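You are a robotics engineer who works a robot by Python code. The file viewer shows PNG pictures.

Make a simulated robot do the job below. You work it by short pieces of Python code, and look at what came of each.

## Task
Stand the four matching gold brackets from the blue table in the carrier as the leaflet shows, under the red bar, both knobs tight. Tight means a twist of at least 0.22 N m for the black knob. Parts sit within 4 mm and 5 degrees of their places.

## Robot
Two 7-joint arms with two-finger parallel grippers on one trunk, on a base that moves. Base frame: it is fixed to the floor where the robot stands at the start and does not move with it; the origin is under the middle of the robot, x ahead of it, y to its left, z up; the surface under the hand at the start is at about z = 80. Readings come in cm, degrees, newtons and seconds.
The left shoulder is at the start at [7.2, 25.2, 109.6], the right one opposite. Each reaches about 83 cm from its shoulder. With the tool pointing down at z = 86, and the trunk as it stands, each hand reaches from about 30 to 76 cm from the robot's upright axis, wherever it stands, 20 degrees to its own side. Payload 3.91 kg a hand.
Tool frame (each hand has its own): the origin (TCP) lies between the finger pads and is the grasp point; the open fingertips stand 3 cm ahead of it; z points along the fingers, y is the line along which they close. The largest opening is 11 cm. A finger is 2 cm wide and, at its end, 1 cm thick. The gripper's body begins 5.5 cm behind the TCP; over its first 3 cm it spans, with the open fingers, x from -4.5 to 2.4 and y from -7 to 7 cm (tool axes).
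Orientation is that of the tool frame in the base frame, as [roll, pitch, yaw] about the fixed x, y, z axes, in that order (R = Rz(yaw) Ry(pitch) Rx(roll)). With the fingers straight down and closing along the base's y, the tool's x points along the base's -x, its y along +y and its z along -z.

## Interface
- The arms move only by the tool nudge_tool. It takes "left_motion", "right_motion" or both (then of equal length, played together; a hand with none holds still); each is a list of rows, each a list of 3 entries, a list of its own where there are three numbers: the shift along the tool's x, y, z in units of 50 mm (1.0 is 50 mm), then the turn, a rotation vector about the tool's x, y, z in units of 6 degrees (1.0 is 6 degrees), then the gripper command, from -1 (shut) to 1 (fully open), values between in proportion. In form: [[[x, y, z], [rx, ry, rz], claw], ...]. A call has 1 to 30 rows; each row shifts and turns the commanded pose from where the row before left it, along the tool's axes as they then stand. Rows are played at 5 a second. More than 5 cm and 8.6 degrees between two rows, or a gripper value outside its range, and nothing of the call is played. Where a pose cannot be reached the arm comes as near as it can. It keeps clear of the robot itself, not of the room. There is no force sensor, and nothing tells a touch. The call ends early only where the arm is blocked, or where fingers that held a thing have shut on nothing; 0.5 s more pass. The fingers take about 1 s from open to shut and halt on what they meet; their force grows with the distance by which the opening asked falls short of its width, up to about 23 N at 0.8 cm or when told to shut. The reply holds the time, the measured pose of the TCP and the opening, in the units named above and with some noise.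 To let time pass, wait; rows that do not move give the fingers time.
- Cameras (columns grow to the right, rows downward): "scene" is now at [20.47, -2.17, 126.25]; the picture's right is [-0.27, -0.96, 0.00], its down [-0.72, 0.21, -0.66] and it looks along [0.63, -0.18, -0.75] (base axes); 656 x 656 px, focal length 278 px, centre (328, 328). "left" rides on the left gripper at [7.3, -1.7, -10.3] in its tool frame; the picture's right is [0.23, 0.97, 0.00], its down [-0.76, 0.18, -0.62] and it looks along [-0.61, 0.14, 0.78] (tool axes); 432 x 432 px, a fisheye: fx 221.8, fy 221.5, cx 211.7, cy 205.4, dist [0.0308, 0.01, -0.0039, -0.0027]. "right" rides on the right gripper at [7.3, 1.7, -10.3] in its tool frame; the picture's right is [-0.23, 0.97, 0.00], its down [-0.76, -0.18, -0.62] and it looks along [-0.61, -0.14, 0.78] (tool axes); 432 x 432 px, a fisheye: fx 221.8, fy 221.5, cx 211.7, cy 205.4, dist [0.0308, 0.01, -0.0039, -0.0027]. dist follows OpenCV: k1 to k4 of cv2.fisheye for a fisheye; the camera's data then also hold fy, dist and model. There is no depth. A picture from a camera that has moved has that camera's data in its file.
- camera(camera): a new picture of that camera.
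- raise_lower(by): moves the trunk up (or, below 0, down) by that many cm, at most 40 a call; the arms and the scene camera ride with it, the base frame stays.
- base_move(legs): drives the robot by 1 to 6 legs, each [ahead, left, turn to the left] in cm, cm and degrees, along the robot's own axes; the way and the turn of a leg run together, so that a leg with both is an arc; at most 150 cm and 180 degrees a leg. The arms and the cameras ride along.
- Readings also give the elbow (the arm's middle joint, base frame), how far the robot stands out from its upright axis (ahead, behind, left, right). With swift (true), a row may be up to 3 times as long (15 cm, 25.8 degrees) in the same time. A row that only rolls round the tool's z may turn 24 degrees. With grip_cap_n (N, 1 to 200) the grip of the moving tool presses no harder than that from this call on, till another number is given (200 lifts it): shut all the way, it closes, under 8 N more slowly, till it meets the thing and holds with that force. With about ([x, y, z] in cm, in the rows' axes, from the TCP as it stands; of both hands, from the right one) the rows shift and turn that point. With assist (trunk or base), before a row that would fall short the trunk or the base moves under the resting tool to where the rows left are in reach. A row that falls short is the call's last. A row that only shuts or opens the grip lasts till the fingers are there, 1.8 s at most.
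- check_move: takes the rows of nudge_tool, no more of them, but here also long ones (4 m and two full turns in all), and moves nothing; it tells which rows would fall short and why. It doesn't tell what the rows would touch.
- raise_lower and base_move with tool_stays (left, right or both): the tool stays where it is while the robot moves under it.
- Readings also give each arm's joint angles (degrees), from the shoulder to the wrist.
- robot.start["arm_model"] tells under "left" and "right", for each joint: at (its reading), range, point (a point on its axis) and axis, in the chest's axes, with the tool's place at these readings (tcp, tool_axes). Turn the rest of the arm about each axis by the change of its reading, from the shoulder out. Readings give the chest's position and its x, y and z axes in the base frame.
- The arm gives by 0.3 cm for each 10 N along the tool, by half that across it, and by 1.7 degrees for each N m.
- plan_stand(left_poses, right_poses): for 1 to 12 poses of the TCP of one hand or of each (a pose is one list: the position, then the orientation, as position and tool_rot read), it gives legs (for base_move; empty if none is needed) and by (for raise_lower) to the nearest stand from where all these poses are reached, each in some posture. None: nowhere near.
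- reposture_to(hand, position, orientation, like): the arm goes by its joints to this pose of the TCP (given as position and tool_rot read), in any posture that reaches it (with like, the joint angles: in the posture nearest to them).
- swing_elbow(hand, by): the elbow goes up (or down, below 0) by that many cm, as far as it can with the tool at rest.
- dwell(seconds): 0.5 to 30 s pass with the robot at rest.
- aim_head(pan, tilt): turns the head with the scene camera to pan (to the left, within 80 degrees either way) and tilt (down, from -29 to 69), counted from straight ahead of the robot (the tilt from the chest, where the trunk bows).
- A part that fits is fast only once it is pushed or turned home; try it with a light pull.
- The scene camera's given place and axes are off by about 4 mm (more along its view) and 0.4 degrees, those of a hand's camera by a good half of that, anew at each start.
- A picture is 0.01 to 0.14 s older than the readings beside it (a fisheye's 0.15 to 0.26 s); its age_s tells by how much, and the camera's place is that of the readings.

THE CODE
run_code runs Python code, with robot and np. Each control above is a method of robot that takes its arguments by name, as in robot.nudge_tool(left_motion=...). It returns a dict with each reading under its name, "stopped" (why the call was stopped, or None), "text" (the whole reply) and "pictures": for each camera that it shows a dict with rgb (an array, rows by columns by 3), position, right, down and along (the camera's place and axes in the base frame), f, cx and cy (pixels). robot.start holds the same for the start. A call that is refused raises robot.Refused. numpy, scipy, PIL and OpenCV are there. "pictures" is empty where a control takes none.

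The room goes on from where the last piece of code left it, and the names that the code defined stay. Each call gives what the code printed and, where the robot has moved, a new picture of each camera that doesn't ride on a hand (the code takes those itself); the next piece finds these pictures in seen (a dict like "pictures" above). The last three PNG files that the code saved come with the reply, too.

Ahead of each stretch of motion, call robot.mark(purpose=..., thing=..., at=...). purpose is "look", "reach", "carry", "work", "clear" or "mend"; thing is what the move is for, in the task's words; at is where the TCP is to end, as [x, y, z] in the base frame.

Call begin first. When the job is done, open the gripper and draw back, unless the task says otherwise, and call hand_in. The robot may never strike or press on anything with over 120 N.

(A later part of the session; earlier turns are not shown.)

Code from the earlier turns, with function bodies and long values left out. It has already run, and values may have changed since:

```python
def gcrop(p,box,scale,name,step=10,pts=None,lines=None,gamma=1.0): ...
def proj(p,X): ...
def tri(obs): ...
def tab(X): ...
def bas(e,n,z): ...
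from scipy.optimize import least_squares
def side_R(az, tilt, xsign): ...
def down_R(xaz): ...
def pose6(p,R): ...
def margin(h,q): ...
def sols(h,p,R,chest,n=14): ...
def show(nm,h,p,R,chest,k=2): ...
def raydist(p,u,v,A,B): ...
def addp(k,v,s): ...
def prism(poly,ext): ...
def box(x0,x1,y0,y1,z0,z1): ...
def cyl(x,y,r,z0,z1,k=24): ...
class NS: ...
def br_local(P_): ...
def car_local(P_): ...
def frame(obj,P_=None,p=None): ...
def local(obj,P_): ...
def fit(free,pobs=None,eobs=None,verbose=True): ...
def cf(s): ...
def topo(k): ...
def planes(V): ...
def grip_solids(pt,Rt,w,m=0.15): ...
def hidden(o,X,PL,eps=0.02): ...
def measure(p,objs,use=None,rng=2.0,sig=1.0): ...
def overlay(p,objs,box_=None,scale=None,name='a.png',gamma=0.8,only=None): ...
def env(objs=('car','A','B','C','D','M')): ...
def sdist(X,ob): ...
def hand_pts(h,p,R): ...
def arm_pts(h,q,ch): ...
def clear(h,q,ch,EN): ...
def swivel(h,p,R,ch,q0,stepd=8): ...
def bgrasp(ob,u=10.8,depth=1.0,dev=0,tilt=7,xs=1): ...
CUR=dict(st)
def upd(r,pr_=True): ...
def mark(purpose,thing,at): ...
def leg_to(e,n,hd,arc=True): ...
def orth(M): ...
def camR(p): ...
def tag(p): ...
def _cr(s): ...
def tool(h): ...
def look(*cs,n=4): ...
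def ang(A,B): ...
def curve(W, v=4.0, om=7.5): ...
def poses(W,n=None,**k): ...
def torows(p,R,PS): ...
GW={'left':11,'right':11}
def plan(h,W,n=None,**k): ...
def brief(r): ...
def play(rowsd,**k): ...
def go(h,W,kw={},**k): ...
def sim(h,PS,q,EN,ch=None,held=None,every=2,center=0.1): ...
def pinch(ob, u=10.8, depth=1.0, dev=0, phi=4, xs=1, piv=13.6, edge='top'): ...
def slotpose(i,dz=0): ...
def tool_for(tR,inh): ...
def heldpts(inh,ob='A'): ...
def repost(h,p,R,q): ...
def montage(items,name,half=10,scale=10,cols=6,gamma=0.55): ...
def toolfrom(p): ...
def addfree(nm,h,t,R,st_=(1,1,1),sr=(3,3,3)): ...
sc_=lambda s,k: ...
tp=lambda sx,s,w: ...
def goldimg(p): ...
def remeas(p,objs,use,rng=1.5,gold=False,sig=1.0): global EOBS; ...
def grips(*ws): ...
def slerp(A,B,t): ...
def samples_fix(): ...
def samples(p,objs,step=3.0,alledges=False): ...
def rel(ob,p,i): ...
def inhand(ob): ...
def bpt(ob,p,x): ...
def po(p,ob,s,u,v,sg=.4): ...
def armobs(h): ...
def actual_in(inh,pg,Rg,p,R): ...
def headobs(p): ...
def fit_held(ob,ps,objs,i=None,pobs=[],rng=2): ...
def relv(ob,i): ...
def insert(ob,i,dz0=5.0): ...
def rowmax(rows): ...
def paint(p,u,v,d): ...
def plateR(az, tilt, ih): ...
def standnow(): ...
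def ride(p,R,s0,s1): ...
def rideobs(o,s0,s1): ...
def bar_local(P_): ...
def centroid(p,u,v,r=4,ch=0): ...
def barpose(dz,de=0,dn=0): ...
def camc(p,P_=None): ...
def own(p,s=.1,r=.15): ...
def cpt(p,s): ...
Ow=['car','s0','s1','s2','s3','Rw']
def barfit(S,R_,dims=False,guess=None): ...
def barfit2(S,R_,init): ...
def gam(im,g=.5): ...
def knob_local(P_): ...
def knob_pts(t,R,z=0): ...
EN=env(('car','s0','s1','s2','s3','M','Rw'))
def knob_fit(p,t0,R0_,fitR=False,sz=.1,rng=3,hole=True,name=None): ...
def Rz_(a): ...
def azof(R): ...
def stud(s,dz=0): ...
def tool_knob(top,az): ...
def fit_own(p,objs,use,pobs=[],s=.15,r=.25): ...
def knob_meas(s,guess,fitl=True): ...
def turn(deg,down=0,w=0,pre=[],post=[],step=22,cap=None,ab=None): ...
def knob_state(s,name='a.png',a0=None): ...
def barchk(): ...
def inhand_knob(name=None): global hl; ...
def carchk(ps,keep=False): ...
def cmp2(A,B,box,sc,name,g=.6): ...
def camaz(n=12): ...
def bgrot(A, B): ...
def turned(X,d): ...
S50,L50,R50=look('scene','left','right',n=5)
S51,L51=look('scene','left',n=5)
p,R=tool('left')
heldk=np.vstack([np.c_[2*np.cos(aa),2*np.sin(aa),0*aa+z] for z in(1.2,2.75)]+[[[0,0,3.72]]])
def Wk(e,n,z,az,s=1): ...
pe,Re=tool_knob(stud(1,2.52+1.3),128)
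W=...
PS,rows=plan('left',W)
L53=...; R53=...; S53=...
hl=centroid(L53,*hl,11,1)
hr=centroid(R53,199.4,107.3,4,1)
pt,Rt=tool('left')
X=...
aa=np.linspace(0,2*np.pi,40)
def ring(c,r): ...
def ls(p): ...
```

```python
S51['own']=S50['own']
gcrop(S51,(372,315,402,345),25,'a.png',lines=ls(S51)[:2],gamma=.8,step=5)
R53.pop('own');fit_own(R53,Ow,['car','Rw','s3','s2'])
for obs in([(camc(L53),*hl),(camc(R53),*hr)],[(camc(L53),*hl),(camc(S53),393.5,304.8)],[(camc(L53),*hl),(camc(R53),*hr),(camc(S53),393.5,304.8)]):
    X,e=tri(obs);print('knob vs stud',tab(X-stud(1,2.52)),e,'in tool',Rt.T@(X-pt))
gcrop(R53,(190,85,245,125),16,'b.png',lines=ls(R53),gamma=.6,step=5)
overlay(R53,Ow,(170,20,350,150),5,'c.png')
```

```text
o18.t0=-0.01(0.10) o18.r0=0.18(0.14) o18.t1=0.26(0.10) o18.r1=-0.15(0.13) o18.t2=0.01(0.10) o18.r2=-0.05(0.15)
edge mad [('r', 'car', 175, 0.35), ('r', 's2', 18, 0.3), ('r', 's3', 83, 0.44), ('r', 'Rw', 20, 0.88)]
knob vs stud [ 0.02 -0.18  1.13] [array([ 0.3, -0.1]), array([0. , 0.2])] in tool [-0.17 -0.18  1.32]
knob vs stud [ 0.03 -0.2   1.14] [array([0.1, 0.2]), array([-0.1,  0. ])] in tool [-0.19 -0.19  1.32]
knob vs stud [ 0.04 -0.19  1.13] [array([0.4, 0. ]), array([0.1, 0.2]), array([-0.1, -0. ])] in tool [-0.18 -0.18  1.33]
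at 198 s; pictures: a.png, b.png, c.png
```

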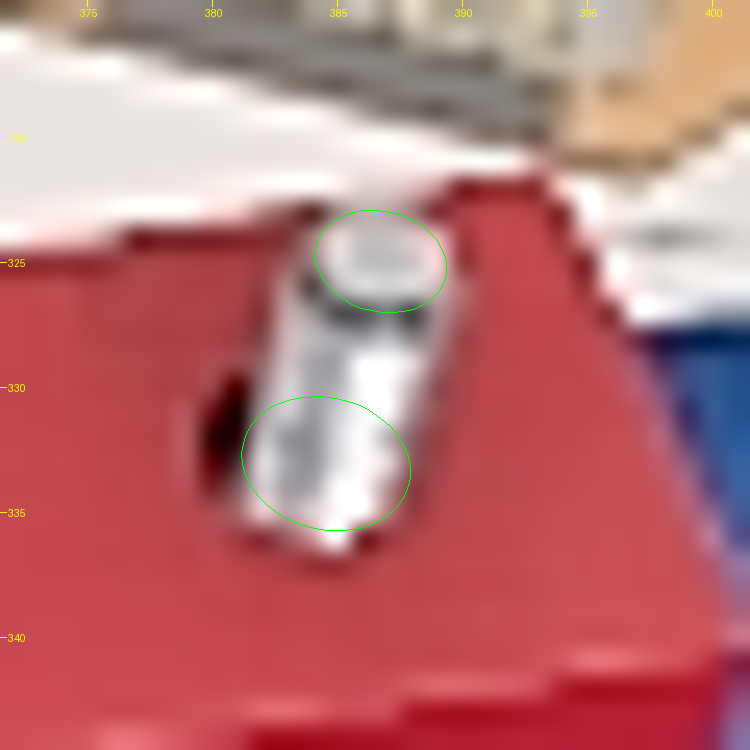

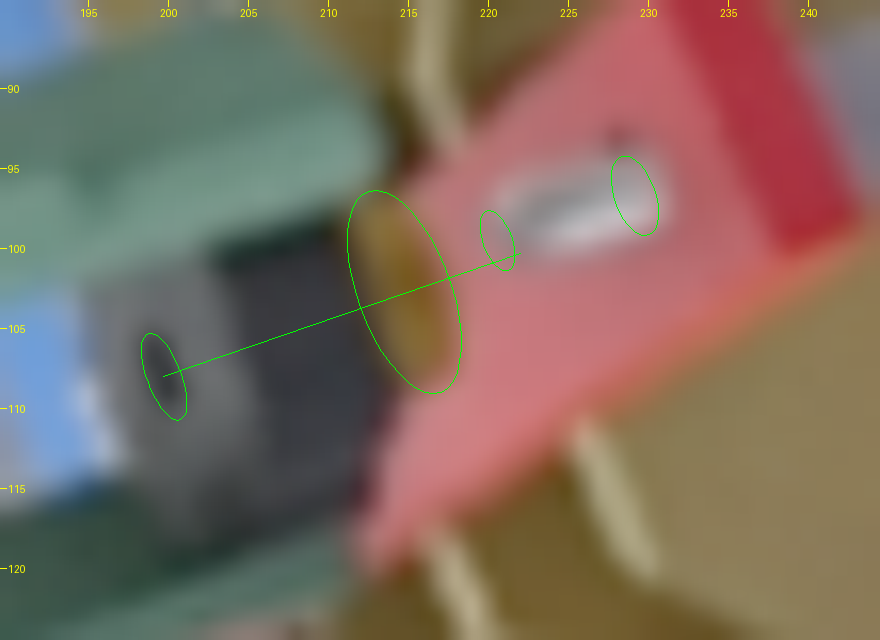

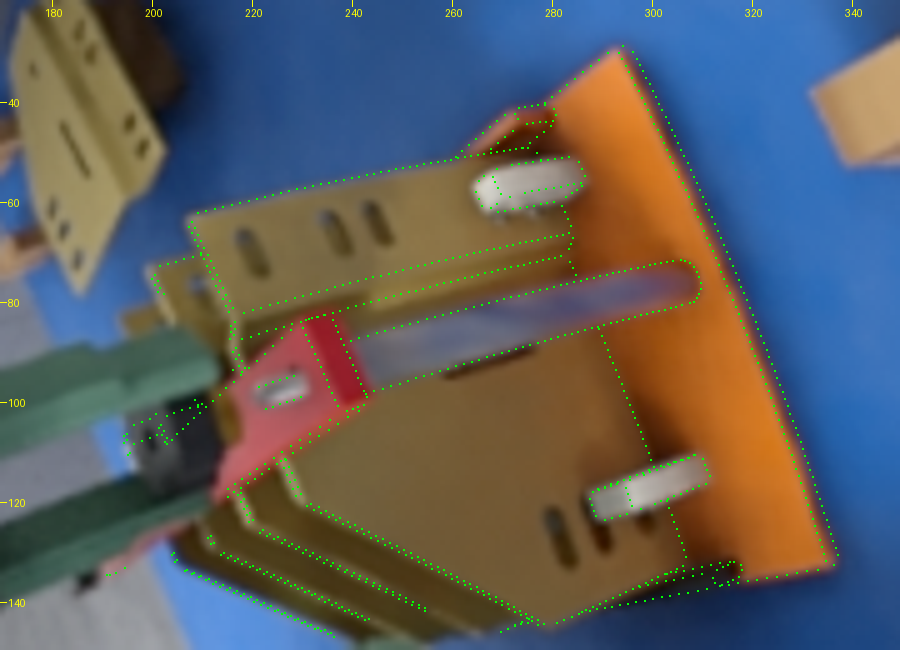

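```python
kin=np.array([-.15,-.07,1.3])
def rel(ds,w=0,**k):
    R=tool('left')[1];return play({'left':[[list(map(float,R.T@bas(*d)/5)),[0,0,0],w/5.5-1] for d in ds]},**k)
def kmeas2(name=None):
    global hl
    S,L,R_=look('scene','left','right',n=5);S['own']=S50['own']
    for p in(L,R_):
        o=own(p,.15,.25)
        for it in range(3): fit([o],pobs=[],eobs=measure(p,Ow,use=['car','Rw']+(['s3','s2'] if p is R_ else []),rng=2.5 if it==0 else 1.5),verbose=False)
    pt,Rt=tool('left');hl=centroid(L,*hl,11,1);hr=centroid(R_,*proj(camc(R_),pt+Rt@kin)[0],4,1)
    X,e=tri([(camc(L),*hl),(camc(R_),*hr)]);print('knob vs stud',tab(X-stud(1,2.52)),e,'in tool',Rt.T@(X-pt),np.round(hl,1),np.round(hr,2))
    if name:
        def l_(p): q=camc(p);return [proj(q,ring(stud(1,-1.55),.4)),proj(q,ring(X,.42)),proj(q,np.array([X,[X[0],X[1],stud(1,-1.55)[2]]]))]
        gcrop(R_,(190,80,250,125),14,name,lines=l_(R_),gamma=.6,step=5);gcrop(S,(360,290,420,350),13,'c.png',lines=l_(S),gamma=.5,step=5)
    return X,S,L,R_
rel([(-.02,.13,-.35),(-.01,.08,-.35)])
X,S54,L54,R54=kmeas2('a.png');d=tab(X-stud(1,2.52))
if np.hypot(d[0],d[1])<.12:
    dz=-1.05-d[2]
    rel([(-d[0],-d[1],dz*.2),(0,0,dz*.3),(0,0,dz*.3),(0,0,dz*.2)])
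    X,S55,L55,R55=kmeas2('b.png')
```

```text
t 199.2 stopped: None
  left [  8.    48.67 104.58] w 3.8 q [153.4, 19.3, -102.2, 107.0, -59.9, 81.0, 150.4] elb [-21.  58. 127.]
  right [ 27.12  40.32 112.86] w 3.62 q [154.3, 62.7, -110.9, 109.9, -18.5, 59.5, 24.0] elb [ 47.   3. 118.]
  chest [ -7.41  15.89 110.53] ["left joints allow a turn about the tool's z of: [330.0, -30.0]"]
knob vs stud [-0.1   0.16  0.44] [array([-0.9,  0.5]), array([-0. , -0.5])] in tool [-0.1  -0.13  1.37] [208.5 188.7] [202.87 105.14]
at 199 s; pictures: scene, a.png, c.png
```

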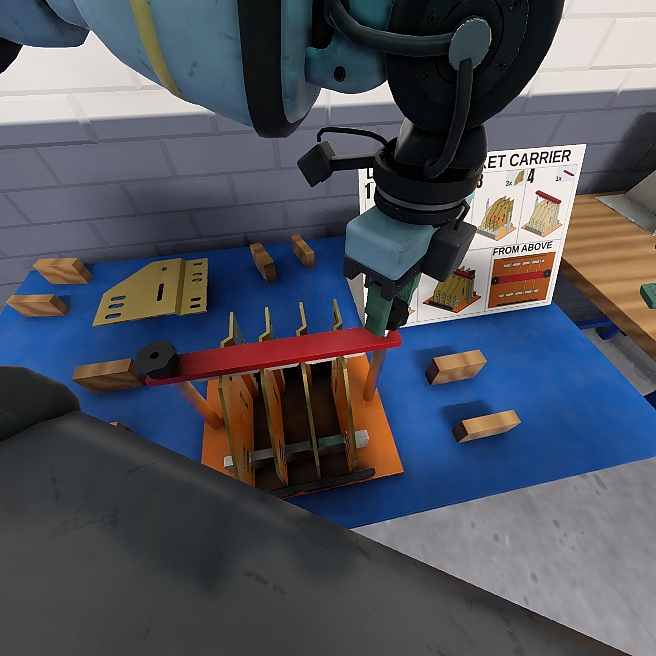

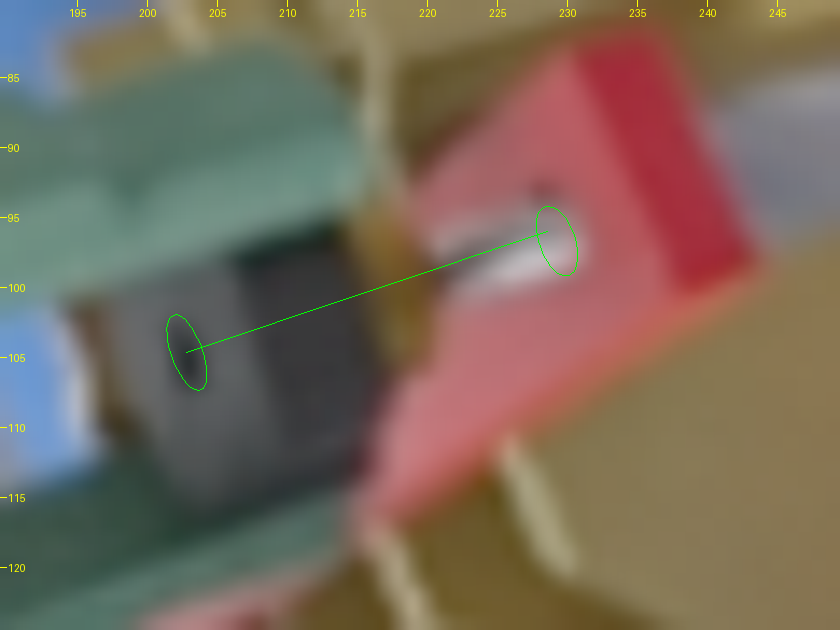

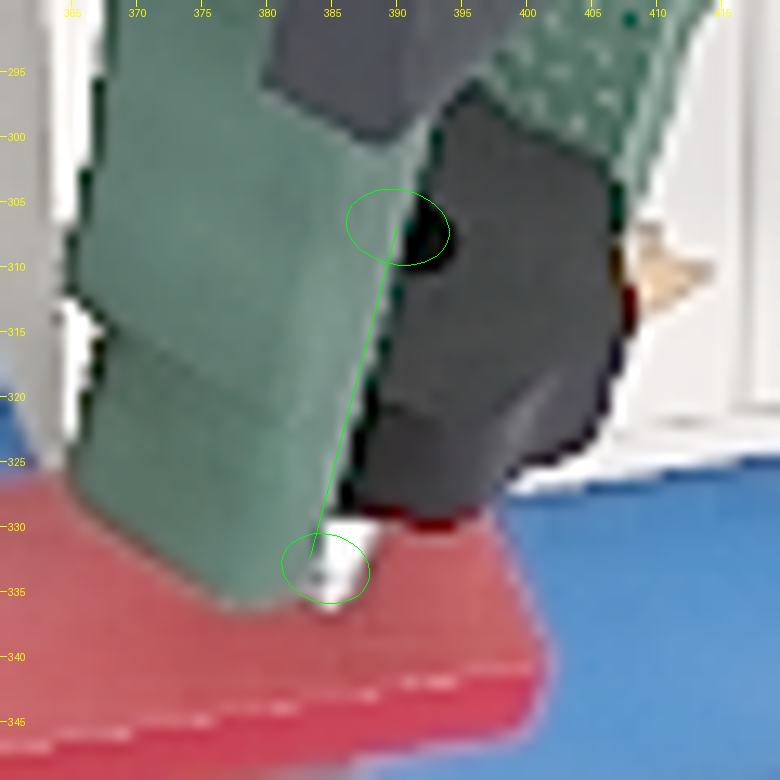

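```python
X,e=tri([(camc(L54),*hl),(camc(R54),202.87,105.14),(camc(S54),390.5,307.4)]);d=tab(X-stud(1,2.52));print(d,e)
X2,e=tri([(camc(R54),202.87,105.14),(camc(S54),390.5,307.4)]);print(tab(X2-stud(1,2.52)),e)
d=(d+tab(X2-stud(1,2.52)))/2;dz=-1.05-d[2]
rel([(-d[0]*.7,-d[1]*.7,dz*.15),(0,0,dz*.25),(0,0,dz*.3),(0,0,dz*.3)])
X,S55,L55,R55=kmeas2('b.png');carchk([S55])
```

```text
[-0.08  0.14  0.42] [array([-1. ,  0.7]), array([ 0.2, -0.4]), array([-0.2, -0.2])]
[-0.09  0.08  0.46] [array([0.1, 0. ]), array([-0. , -0.1])]
t 200.5 stopped: None
  left [  8.14  48.66 103.08] w 3.8 q [152.2, 18.9, -103.2, 107.6, -61.3, 79.7, 151.0] elb [-21.  59. 126.]
  right [ 27.08  40.33 112.87] w 3.62 q [154.3, 62.7, -110.9, 109.9, -18.5, 59.5, 24.0] elb [ 47.   3. 118.]
  chest [ -7.44  15.9  110.53] ["left joints allow a turn about the tool's z of: [330.0, -30.0]"]
knob vs stud [-0.07  0.15 -1.05] [array([-0.8,  0.4]), array([-0. , -0.4])] in tool [-0.03 -0.15  1.51] [208.5 188.8] [211.65 102.04]
carrier shift {'car.e': np.float64(-0.0), 'car.n': np.float64(0.01), 'car.psi': np.float64(-0.05), 'car.z': np.float64(0.0)}
at 200 s; pictures: scene, b.png, c.png
```

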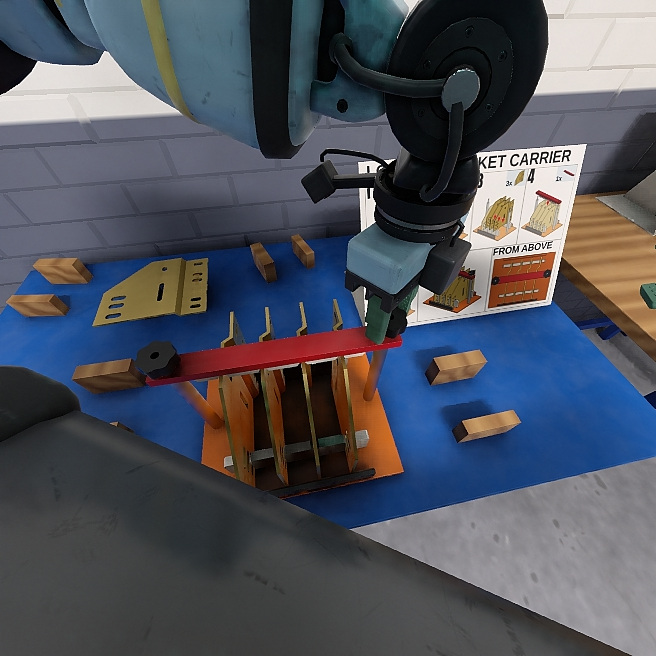

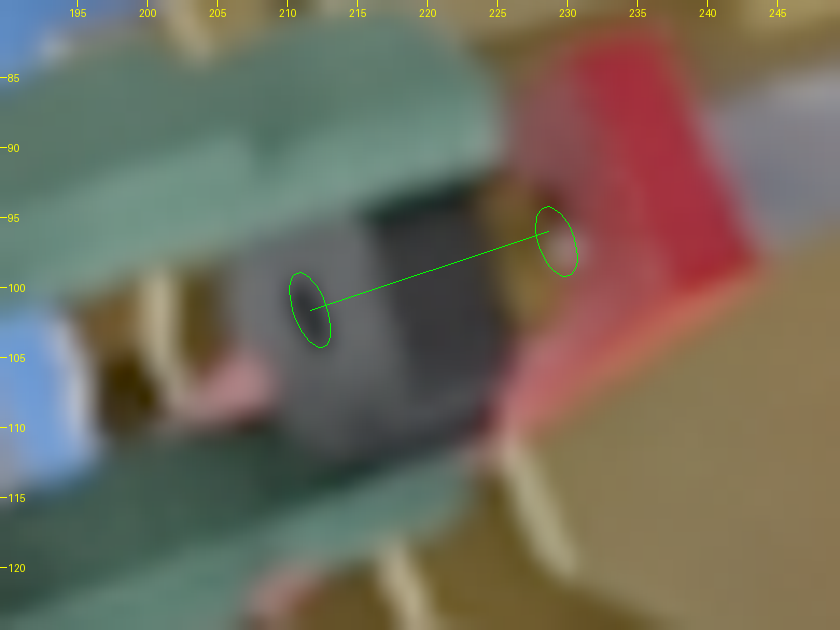

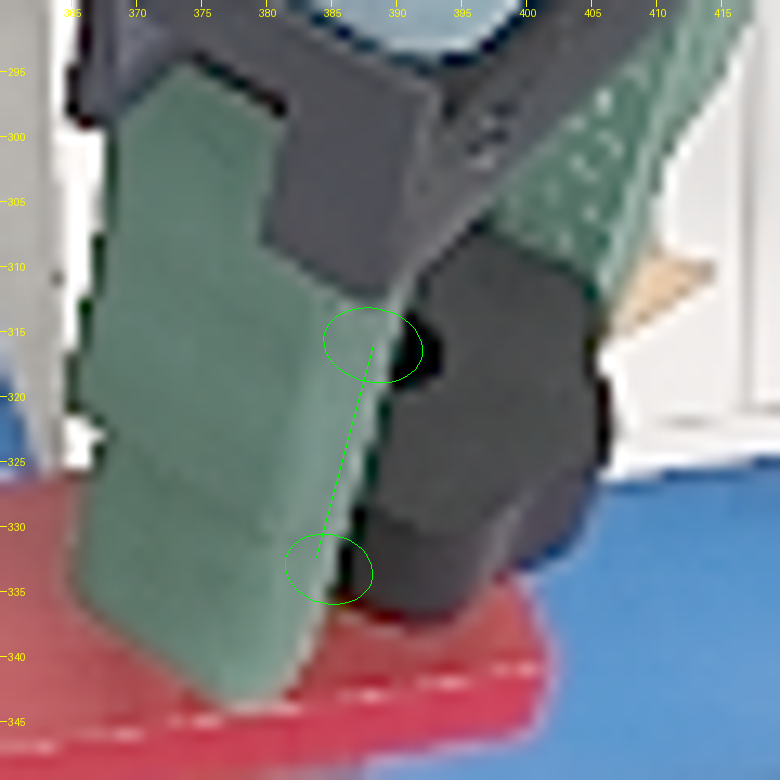

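```python
mark('work','second black knob',tool('left')[0]-[0,0,.55])
r=turn(320,down=.15,pre=[[[0,0,.15/5],[0,0,0],-1]])
a=inhand_knob('a.png');S56=look('scene');S56['own']=S50['own'];carchk([S56])
R56=look('right',n=5);gcrop(R56,(190,80,250,125),14,'b.png',gamma=.6,step=5);gcrop(S56,(360,290,420,350),13,'c.png',gamma=.5,step=5)
```

```text
t 204.3 stopped: None
  left [  8.04  48.67 103.  ] w 3.8 q [130.2, 19.5, -79.1, 108.1, -76.2, 100.2, -160.7] elb [-19.  61. 116.]
  right [ 27.12  40.33 112.86] w 3.62 q [154.3, 62.7, -110.9, 109.8, -18.5, 59.5, 24.1] elb [ 47.   3. 118.]
  chest [ -7.4   15.91 110.51] ["left joints allow a turn about the tool's z of: [10.0, -350.0]"]
   tool az 167.88 knob in hand 37.3 [208.3 188.3] w 3.8 z 103.02
carrier shift {'car.e': np.float64(-0.01), 'car.n': np.float64(0.01), 'car.psi': np.float64(-0.06), 'car.z': np.float64(0.0)}
at 204 s; pictures: scene, a.png, b.png, c.png
```

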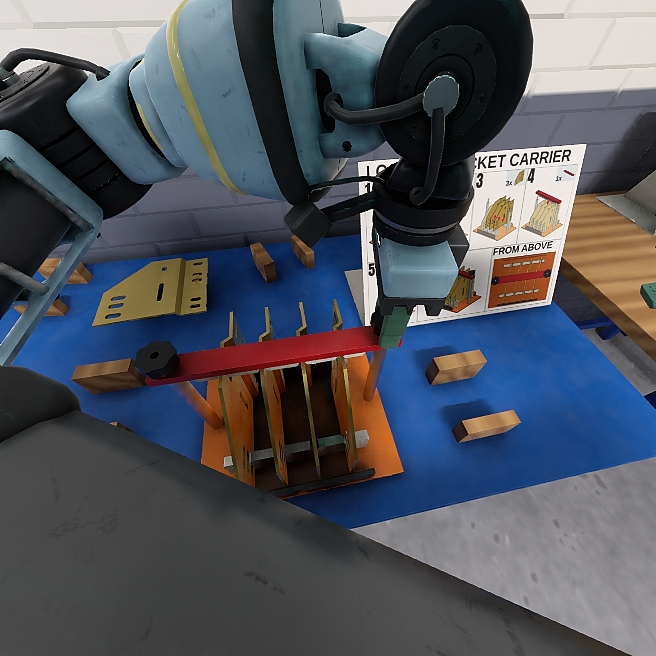

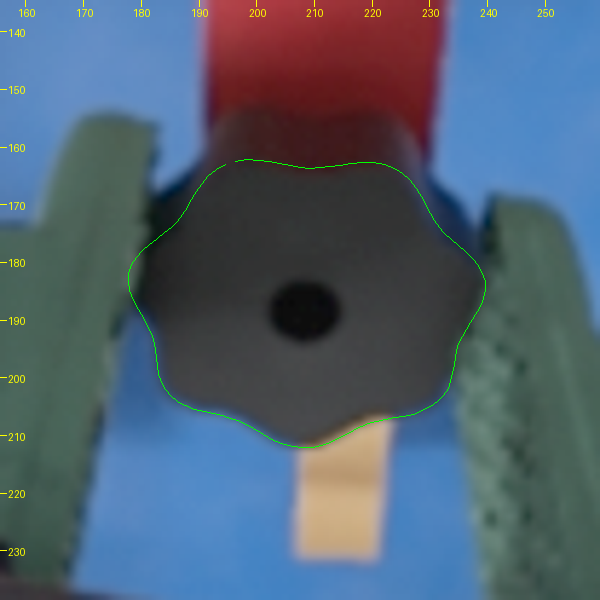

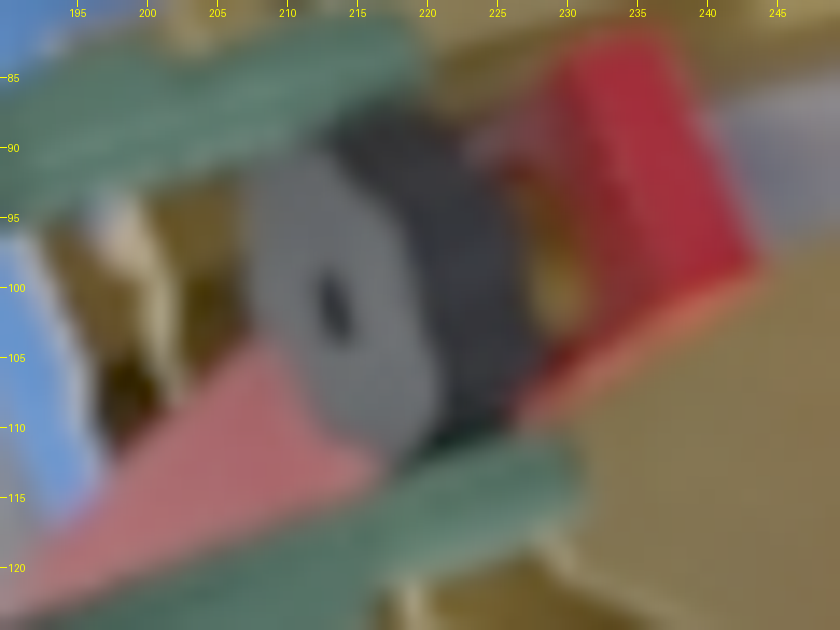

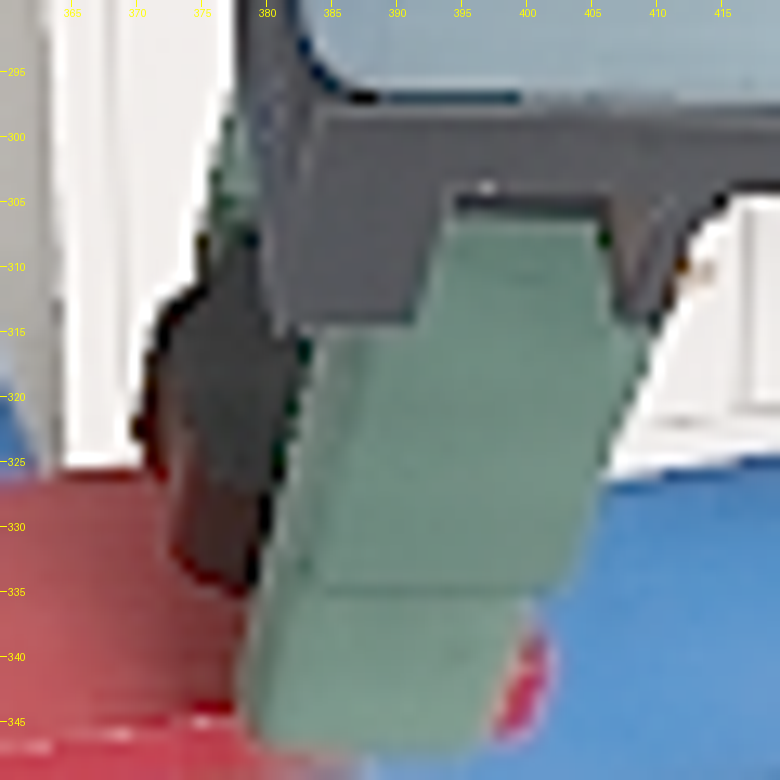

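```python
def kdepth():
    global hr
    R_=look('right',n=6);o=own(R_,.15,.25)
    for it in range(3): fit([o],pobs=[],eobs=measure(R_,Ow,use=['car','Rw','s3','s2'],rng=2.5 if it==0 else 1.5),verbose=False)
    hr=centroid(R_,*hr,4,1);q=camc(R_);z=least_squares(lambda z:proj(q,stud(1,2.52+z[0]))[0]-hr,[-1.]).x[0]
    print('   depth %.2f'%z,np.round(hr,2));return z,R_
hr=(213.4,101.5);z,_=kdepth()
for k in range(2):
    turn(-360*6/7,w=5.2,pre=grips(5.2),post=grips(0),step=23.5)
    a0=inhand_knob();z0,_=kdepth()
    r=turn(360*6/7,down=.11)
    a=inhand_knob('a.png');z,R57=kdepth();S57=look('scene');S57['own']=S50['own'];carchk([S57])
    if abs(a-a0)>3 or r['stopped'] or z0-z<.04: break
gcrop(R57,(190,80,250,125),14,'b.png',gamma=.6,step=5)
```

```text
depth -1.27 [213.42 101.55]
t 209.1 stopped: None
  left [  8.13  48.61 102.88] w 3.76 q [157.3, 17.3, -109.0, 107.8, -57.4, 74.8, 137.1] elb [-21.  57. 128.]
  right [ 27.08  40.33 112.87] w 3.62 q [154.4, 62.7, -110.8, 109.8, -18.5, 59.6, 24.1] elb [ 47.   3. 118.]
  chest [ -7.37  15.85 110.48] ["left joints allow a turn about the tool's z of: [320.0, -40.0]"]
   tool az 116.41 knob in hand 38.0 [208.7 188.1] w 3.76 z 102.97
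   depth -1.24 [213.73 103.05]
t 212.6 stopped: None
  left [  8.14  48.64 102.78] w 3.76 q [128.6, 19.0, -77.3, 108.0, -77.4, 101.9, -160.1] elb [-19.  62. 115.]
  right [ 27.11  40.31 112.87] w 3.62 q [154.6, 62.7, -110.8, 109.8, -18.5, 59.6, 24.3] elb [ 47.   3. 119.]
  chest [ -7.41  15.82 110.47] ["left joints allow a turn about the tool's z of: [10.0, -350.0]"]
   tool az 168.07 knob in hand 38.0 [208.4 187.8] w 3.76 z 102.81
   depth -1.36 [214.01 101.05]
carrier shift {'car.e': np.float64(-0.01), 'car.n': np.float64(-0.0), 'car.psi': np.float64(-0.06), 'car.z': np.float64(0.0)}
t 217.3 stopped: None
  left [  8.06  48.59 102.68] w 3.78 q [153.6, 18.3, -105.4, 107.8, -60.4, 77.7, 139.0] elb [-21.  58. 127.]
  right [ 27.07  40.29 112.86] w 3.62 q [154.3, 62.7, -110.9, 109.9, -18.5, 59.5, 24.1] elb [ 47.   4. 119.]
  chest [ -7.48  15.9  110.49] ["left joints allow a turn about the tool's z of: [320.0, -40.0]"]
   tool az 116.48 knob in hand 38.3 [208.8 188. ] w 3.78 z 102.73
   depth -1.30 [214.19 103.07]
t 220.8 stopped: None
  left [  8.14  48.49 102.65] w 3.78 q [127.9, 19.2, -77.6, 108.3, -78.0, 101.4, -160.1] elb [-19.  62. 115.]
  right [ 27.06  40.29 112.91] w 3.62 q [154.0, 62.7, -111.0, 109.9, -18.6, 59.4, 23.8] elb [ 47.   3. 119.]
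  chest [ -7.45  15.88 110.82] ["left joints allow a turn about the tool's z of: [10.0, -350.0]"]
   tool az 168.22 knob in hand 37.4 [208.4 187.9] w 3.78 z 102.63
   depth -1.41 [214.14 101.2 ]
carrier shift {'car.e': np.float64(0.0), 'car.n': np.float64(0.0), 'car.psi': np.float64(-0.1), 'car.z': np.float64(0.0)}
at 221 s; pictures: scene, a.png, b.png
```

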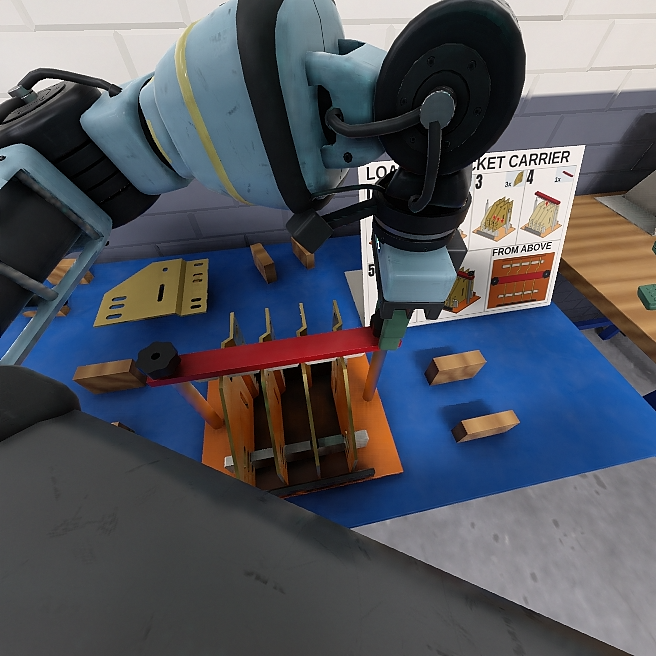

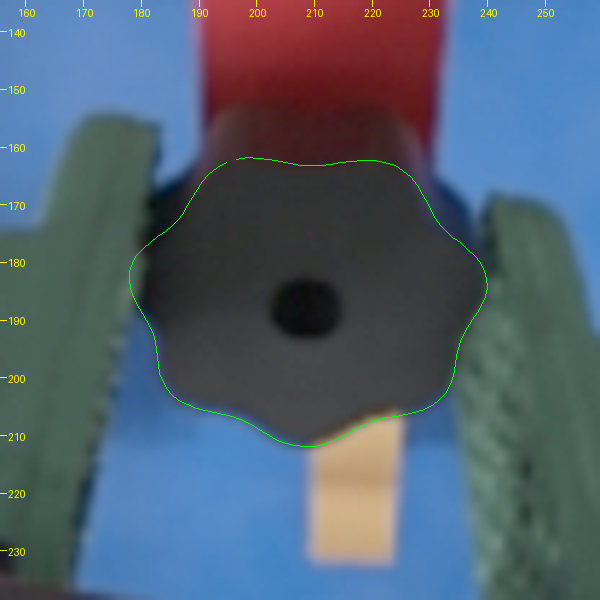

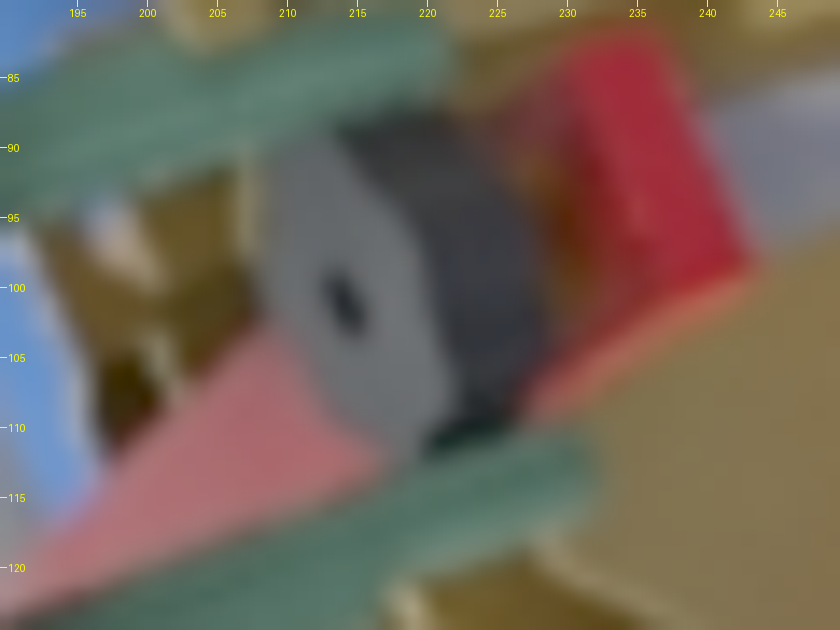

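```python
turn(-360*6/7,w=5.2,pre=grips(5.2),post=grips(0),step=23.5)
a0=inhand_knob();az0=azof(tool('left')[1])
r=turn(296,down=.10)
a=inhand_knob('a.png');print('expected az',(az0-296+180)%360-180);hr=(214.5,101);z,R58=kdepth();S58=look('scene');S58['own']=S50['own'];carchk([S58])
gcrop(R58,(190,80,250,125),14,'b.png',gamma=.6,step=5)
```

```text
t 225.5 stopped: None
  left [  8.14  48.55 102.63] w 3.85 q [156.0, 17.8, -108.2, 108.1, -58.6, 75.2, 137.9] elb [-21.  57. 128.]
  right [ 27.02  40.3  112.93] w 3.62 q [154.3, 62.7, -110.9, 109.9, -18.5, 59.5, 24.0] elb [ 47.   4. 119.]
  chest [ -7.41  15.86 110.63] ["left joints allow a turn about the tool's z of: [320.0, -40.0]"]
   tool az 116.56 knob in hand 37.2 [208.7 189.1] w 3.85 z 102.69
t 228.9 stopped: None
  left [  8.14  48.54 102.5 ] w 3.84 q [127.9, 19.0, -77.4, 108.4, -78.1, 101.9, -147.3] elb [-19.  62. 115.]
  right [ 27.02  40.32 112.91] w 3.62 q [154.3, 62.7, -110.9, 109.9, -18.5, 59.5, 24.1] elb [ 47.   4. 119.]
  chest [ -7.39  15.88 110.6 ] ["left joints allow a turn about the tool's z of: [20.0, -340.0]"]
   tool az -179.45 knob in hand 37.3 [208.4 188.7] w 3.84 z 102.54
expected az -179.44135366947526
   depth -1.55 [215.42 100.55]
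carrier shift {'car.e': np.float64(-0.0), 'car.n': np.float64(-0.0), 'car.psi': np.float64(-0.07), 'car.z': np.float64(0.0)}
at 229 s; pictures: scene, a.png, b.png
```

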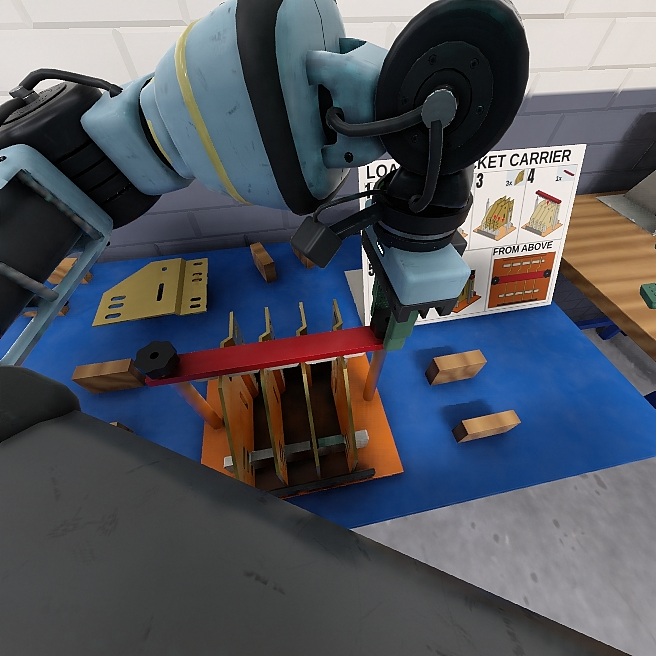

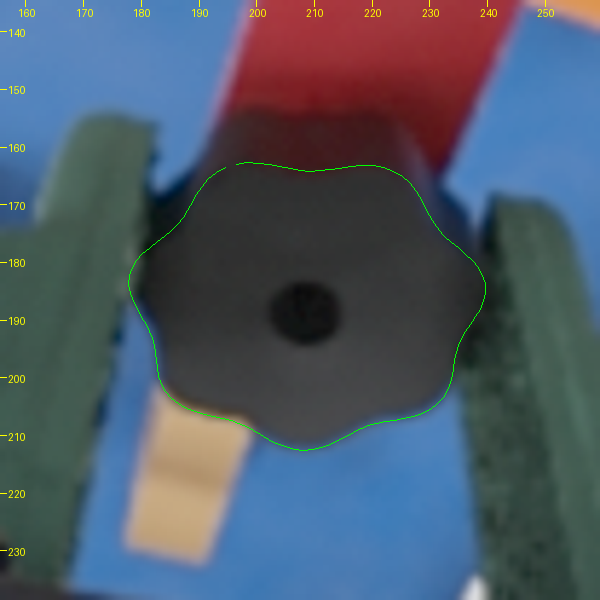

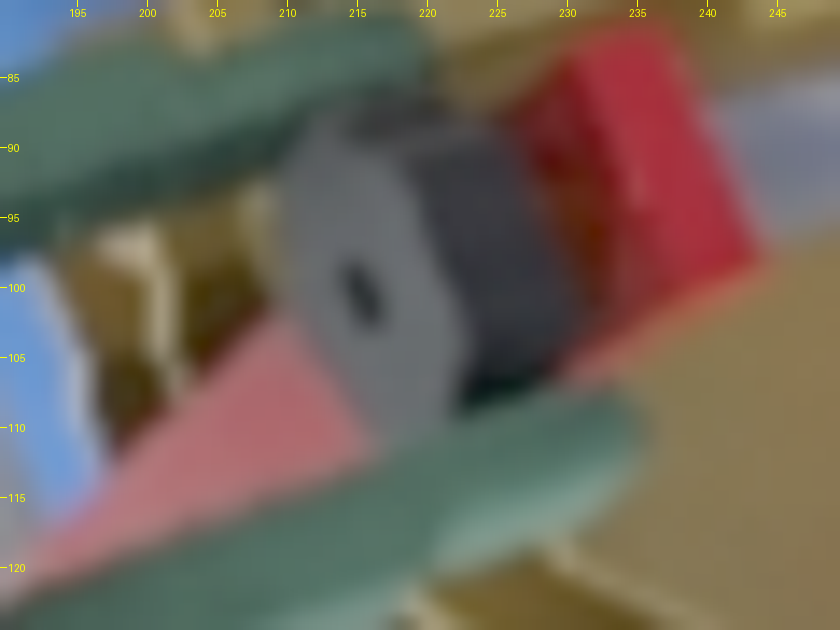

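```python
turn(-360*6/7,w=5.2,pre=grips(5.2),post=grips(0),step=23.5,cap=200)
a0=inhand_knob();az0=azof(tool('left')[1]);tot=0
for d,sp in ((170,22),(43,12),(43,12),(43,12)):
    r=turn(d,down=.125*d/360*.8,step=sp);tot+=d
    a=inhand_knob('a.png');print('expected az',(az0-tot+180)%360-180);S59=look('scene');S59['own']=S50['own'];carchk([S59])
    if abs(a-a0)>3 or r['stopped']: break
R59=look('right',n=5);gcrop(R59,(190,80,250,125),14,'b.png',gamma=.6,step=5);print(tot,(a-a0)%(360/7))
```

```text
t 233.0 stopped: None
  left [  8.2   48.53 102.36] w 3.66 q [157.1, 17.3, -109.3, 108.3, -57.9, 74.2, 150.3] elb [-21.  57. 128.]
  right [ 27.03  40.3  112.93] w 3.62 q [154.4, 62.7, -110.8, 109.8, -18.5, 59.6, 24.2] elb [ 47.   3. 118.]
  chest [ -7.42  15.91 110.38] ["left joints allow a turn about the tool's z of: [330.0, -30.0]"]
   tool az 129.39 knob in hand 36.5 [208.9 188.9] w 3.66 z 102.55
t 235.2 stopped: None
  left [  8.34  48.44 102.39] w 3.64 q [137.1, 19.9, -87.7, 108.0, -72.1, 92.6, -11.3] elb [-20.  61. 119.]
  right [ 27.05  40.33 112.91] w 3.62 q [154.3, 62.7, -110.9, 109.9, -18.5, 59.5, 24.0] elb [ 47.   4. 119.]
  chest [ -7.38  15.85 110.52] ["left joints allow a turn about the tool's z of: [160.0, -200.0]"]
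   tool az -40.84 knob in hand 37.5 [209.  188.9] w 3.64 z 102.46
expected az -40.60985354871758
carrier shift {'car.e': np.float64(-0.0), 'car.n': np.float64(-0.01), 'car.psi': np.float64(-0.04), 'car.z': np.float64(0.0)}
t 236.6 stopped: None
  left [  8.29  48.42 102.37] w 3.64 q [133.8, 19.7, -84.2, 108.2, -74.3, 95.8, -52.8] elb [-19.  61. 117.]
  right [ 27.06  40.34 112.9 ] w 3.62 q [154.2, 62.7, -110.9, 109.9, -18.5, 59.5, 24.0] elb [ 47.   4. 119.]
  chest [ -7.37  15.86 110.55] ["left joints allow a turn about the tool's z of: [120.0, -240.0]"]
   tool az -83.40 knob in hand 37.4 [208.7 188.8] w 3.64 z 102.28
expected az -83.60985354871758
carrier shift {'car.e': np.float64(-0.0), 'car.n': np.float64(0.0), 'car.psi': np.float64(-0.05), 'car.z': np.float64(0.0)}
t 237.9 stopped: None
  left [  8.11  48.29 102.33] w 3.82 q [130.8, 19.6, -80.8, 108.5, -76.1, 98.6, -94.7] elb [-19.  61. 116.]
  right [ 27.03  40.3  112.92] w 3.62 q [154.2, 62.7, -110.9, 109.9, -18.5, 59.5, 24.0] elb [ 47.   4. 119.]
  chest [ -7.4   15.82 110.56] ["left joints allow a turn about the tool's z of: [80.0, -280.0]"]
   tool az -126.18 knob in hand 50.3 [208. 191.] w 3.82 z 102.52
expected az -126.60985354871758
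carrier shift {'car.e': np.float64(-0.0), 'car.n': np.float64(-0.01), 'car.psi': np.float64(-0.05), 'car.z': np.float64(0.0)}
256 13.777086626163154
at 238 s; pictures: scene, a.png, b.png
```

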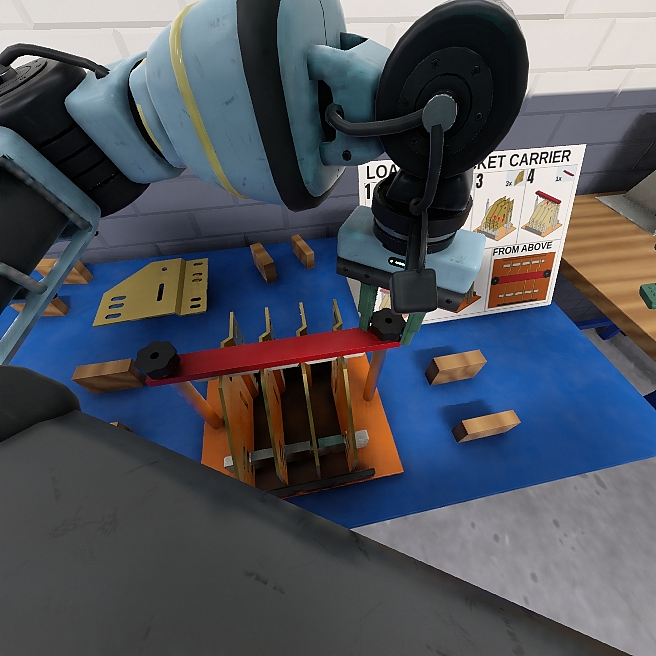

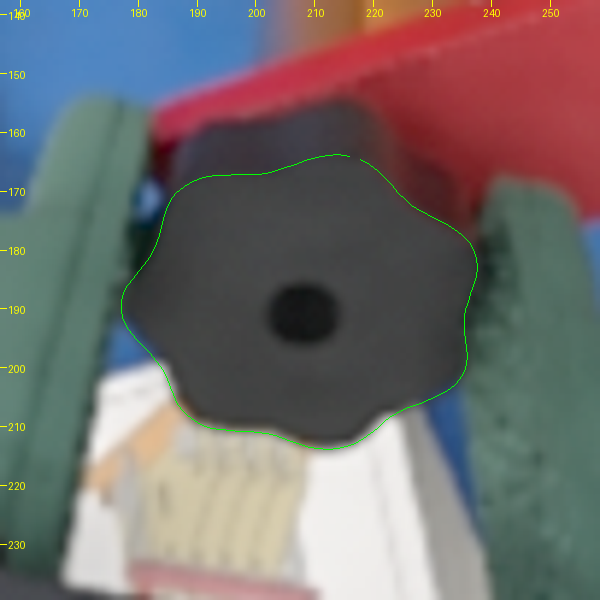

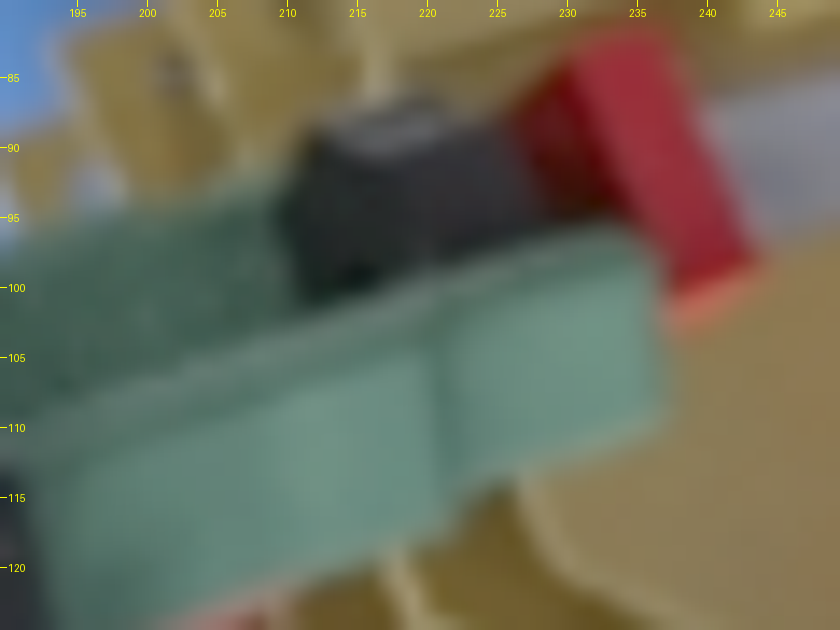

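```python
az1=azof(tool('left')[1]);a1=a
r=turn(20,step=7);tot+=20
a=inhand_knob('a.png');az2=azof(tool('left')[1]);print('expected az',(az0-tot+180)%360-180,'knob turned',((az1+a1)-(az2+a)+25)%(360/7)-25)
S60=look('scene');S60['own']=S50['own'];carchk([S60])
for s in(-1,1):
    h=centroid(S60,*proj(camc(S60),stud(s,2.52-1.6))[0],7,1);z=least_squares(lambda z:proj(camc(S60),stud(s,2.52+z[0]))[0]-h,[-1.]);print(s,h,z.x,z.fun)
cmp2(S51,S60,(120,280,440,510),3,'b.png')
```

```text
t 238.9 stopped: None
  left [  8.25  48.56 102.43] w 3.68 q [129.0, 19.4, -78.9, 108.4, -77.3, 100.2, -114.4] elb [-19.  62. 115.]
  right [ 27.07  40.27 112.92] w 3.62 q [154.2, 62.7, -110.9, 109.9, -18.5, 59.5, 24.0] elb [ 47.   4. 119.]
  chest [ -7.32  15.7  110.49] ["left joints allow a turn about the tool's z of: [50.0, -300.0]"]
   tool az -146.07 knob in hand 19.0 [208.3 189.1] w 3.68 z 102.33
expected az -146.60985354871758 knob turned -0.2808927869091775
carrier shift {'car.e': np.float64(-0.0), 'car.n': np.float64(-0.01), 'car.psi': np.float64(-0.04), 'car.z': np.float64(0.0)}
-1 (np.float64(153.95786149825784), np.float64(355.08482142857144)) [-1.6] [-0.17  0.16]
1 (np.float64(387.7598992080633), np.float64(320.0089992800576)) [-1.59] [-0.09 -0.03]
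at 239 s; pictures: scene, a.png
```

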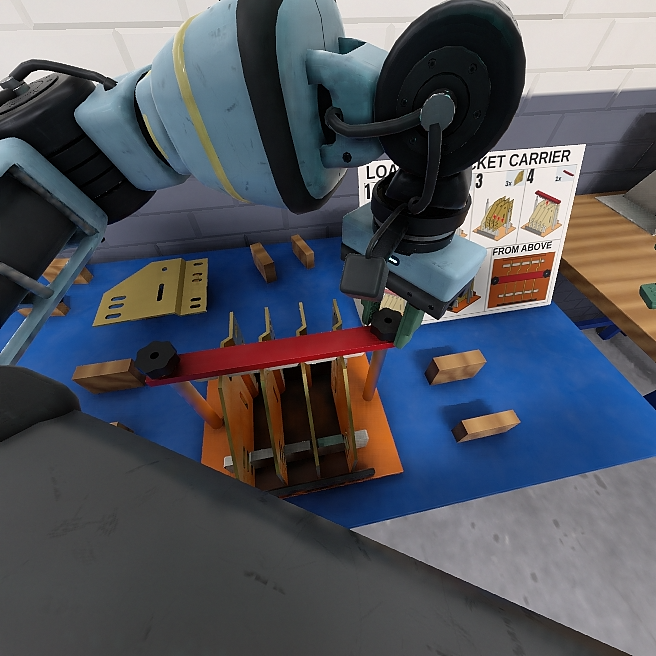

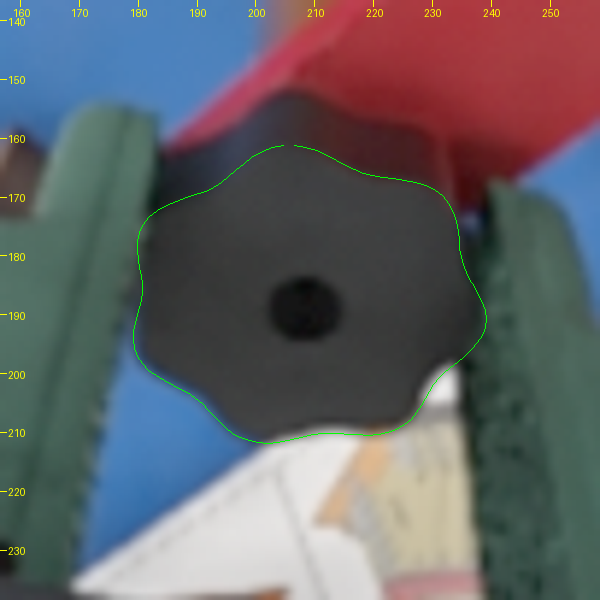

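```python
p,R=tool('left');pend=bas(-27,52,114)
W=[(p+[0,0,3.5],R,6,.6),(p+bas(-3,.3,8),R,7),(pend,R,8)]
GW0=GW['left'];GW['left']=6;PS,rows=plan('left',W);GW['left']=GW0
EN['head']=headobs(S60);sim('left',PS,np.array(CUR['left_joint angles']),EN,every=2,center=.02)
print(robot.check_move(left_motion=rows)['text'])
mark('clear','second black knob',pend)
play({'left':grips(6)+rows})
S61,L61,R61=look('scene','left','right',n=6);S61['own']=S50['own']
gcrop(S61,(120,270,440,520),3.5,'a.png',step=0,gamma=.7);gcrop(L61,(0,0,432,300),2.5,'b.png',step=0,gamma=.7);gcrop(R61,(160,10,360,160),5,'c.png',step=0,gamma=.7)
```

```text
0 [  8.3  48.6 103.7] [ 131.   19.  -79.  107.  -75.  100. -116.] e0.0 elb [-19.  61. 116.] {} 
2 [  6.2  48.8 109.7] [ 139.   22.  -77.  105.  -67.  103. -117.] e0.0 elb [-21.  61. 120.] {'head': 4.6} 
4 [ -1.2  49.5 112.1] [ 142.   33.  -75.  115.  -61.  106. -117.] e0.0 elb [-28.  61. 121.] {'head': 2.4} 
6 [ -8.9  50.3 113.3] [ 145.   46.  -72.  123.  -55.  109. -120.] e0.0 elb [-36.  61. 121.] {'head': 1.2} 
8 [-16.8  51.  113.8] [ 146.   60.  -68.  128.  -50.  114. -126.] e0.0 elb [-43.  58. 119.] {'head': 0.4} 
10 [-24.6  51.8 114. ] [ 170.   76.  -91.  131.  -47.  115. -140.] e0.2 elb [-52.  52. 118.] {'head': 5.3} 
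11 [-27.  52. 114.] [ 170.   80.  -90.  132.  -48.  115. -143.] e1.9 elb [-53.  51. 116.] {} 
left hand would fall short: row 11, 12 (row 11: joint 1, 6 at its end (1 is at the shoulder); short by 0.4 cm and 0.0 degrees; another posture of the arm reaches the last pose; with assist the robot looks for a place from which the rows are in reach)
t 242.3 stopped: None
  left [-24.64  51.82 114.05] w 7.94 q [170.8, 75.7, -91.8, 130.9, -46.6, 115.0, -141.2] elb [-52.  52. 118.]
  right [ 27.05  40.3  112.93] w 3.62 q [154.3, 62.7, -110.9, 109.8, -18.5, 59.5, 24.1] elb [ 47.   4. 119.]
  chest [ -7.32  15.88 110.61] ['left hand out of reach, approached as far as the arm can: row 13 (row 13: joint 1, 6 at its end (1 is at the shoulder); short by 2.6 cm and 0.0 degrees)', "left joints allow a turn about the tool's z of: [30.0, -310.0]"]
at 242 s; pictures: scene, a.png, b.png, c.png
```

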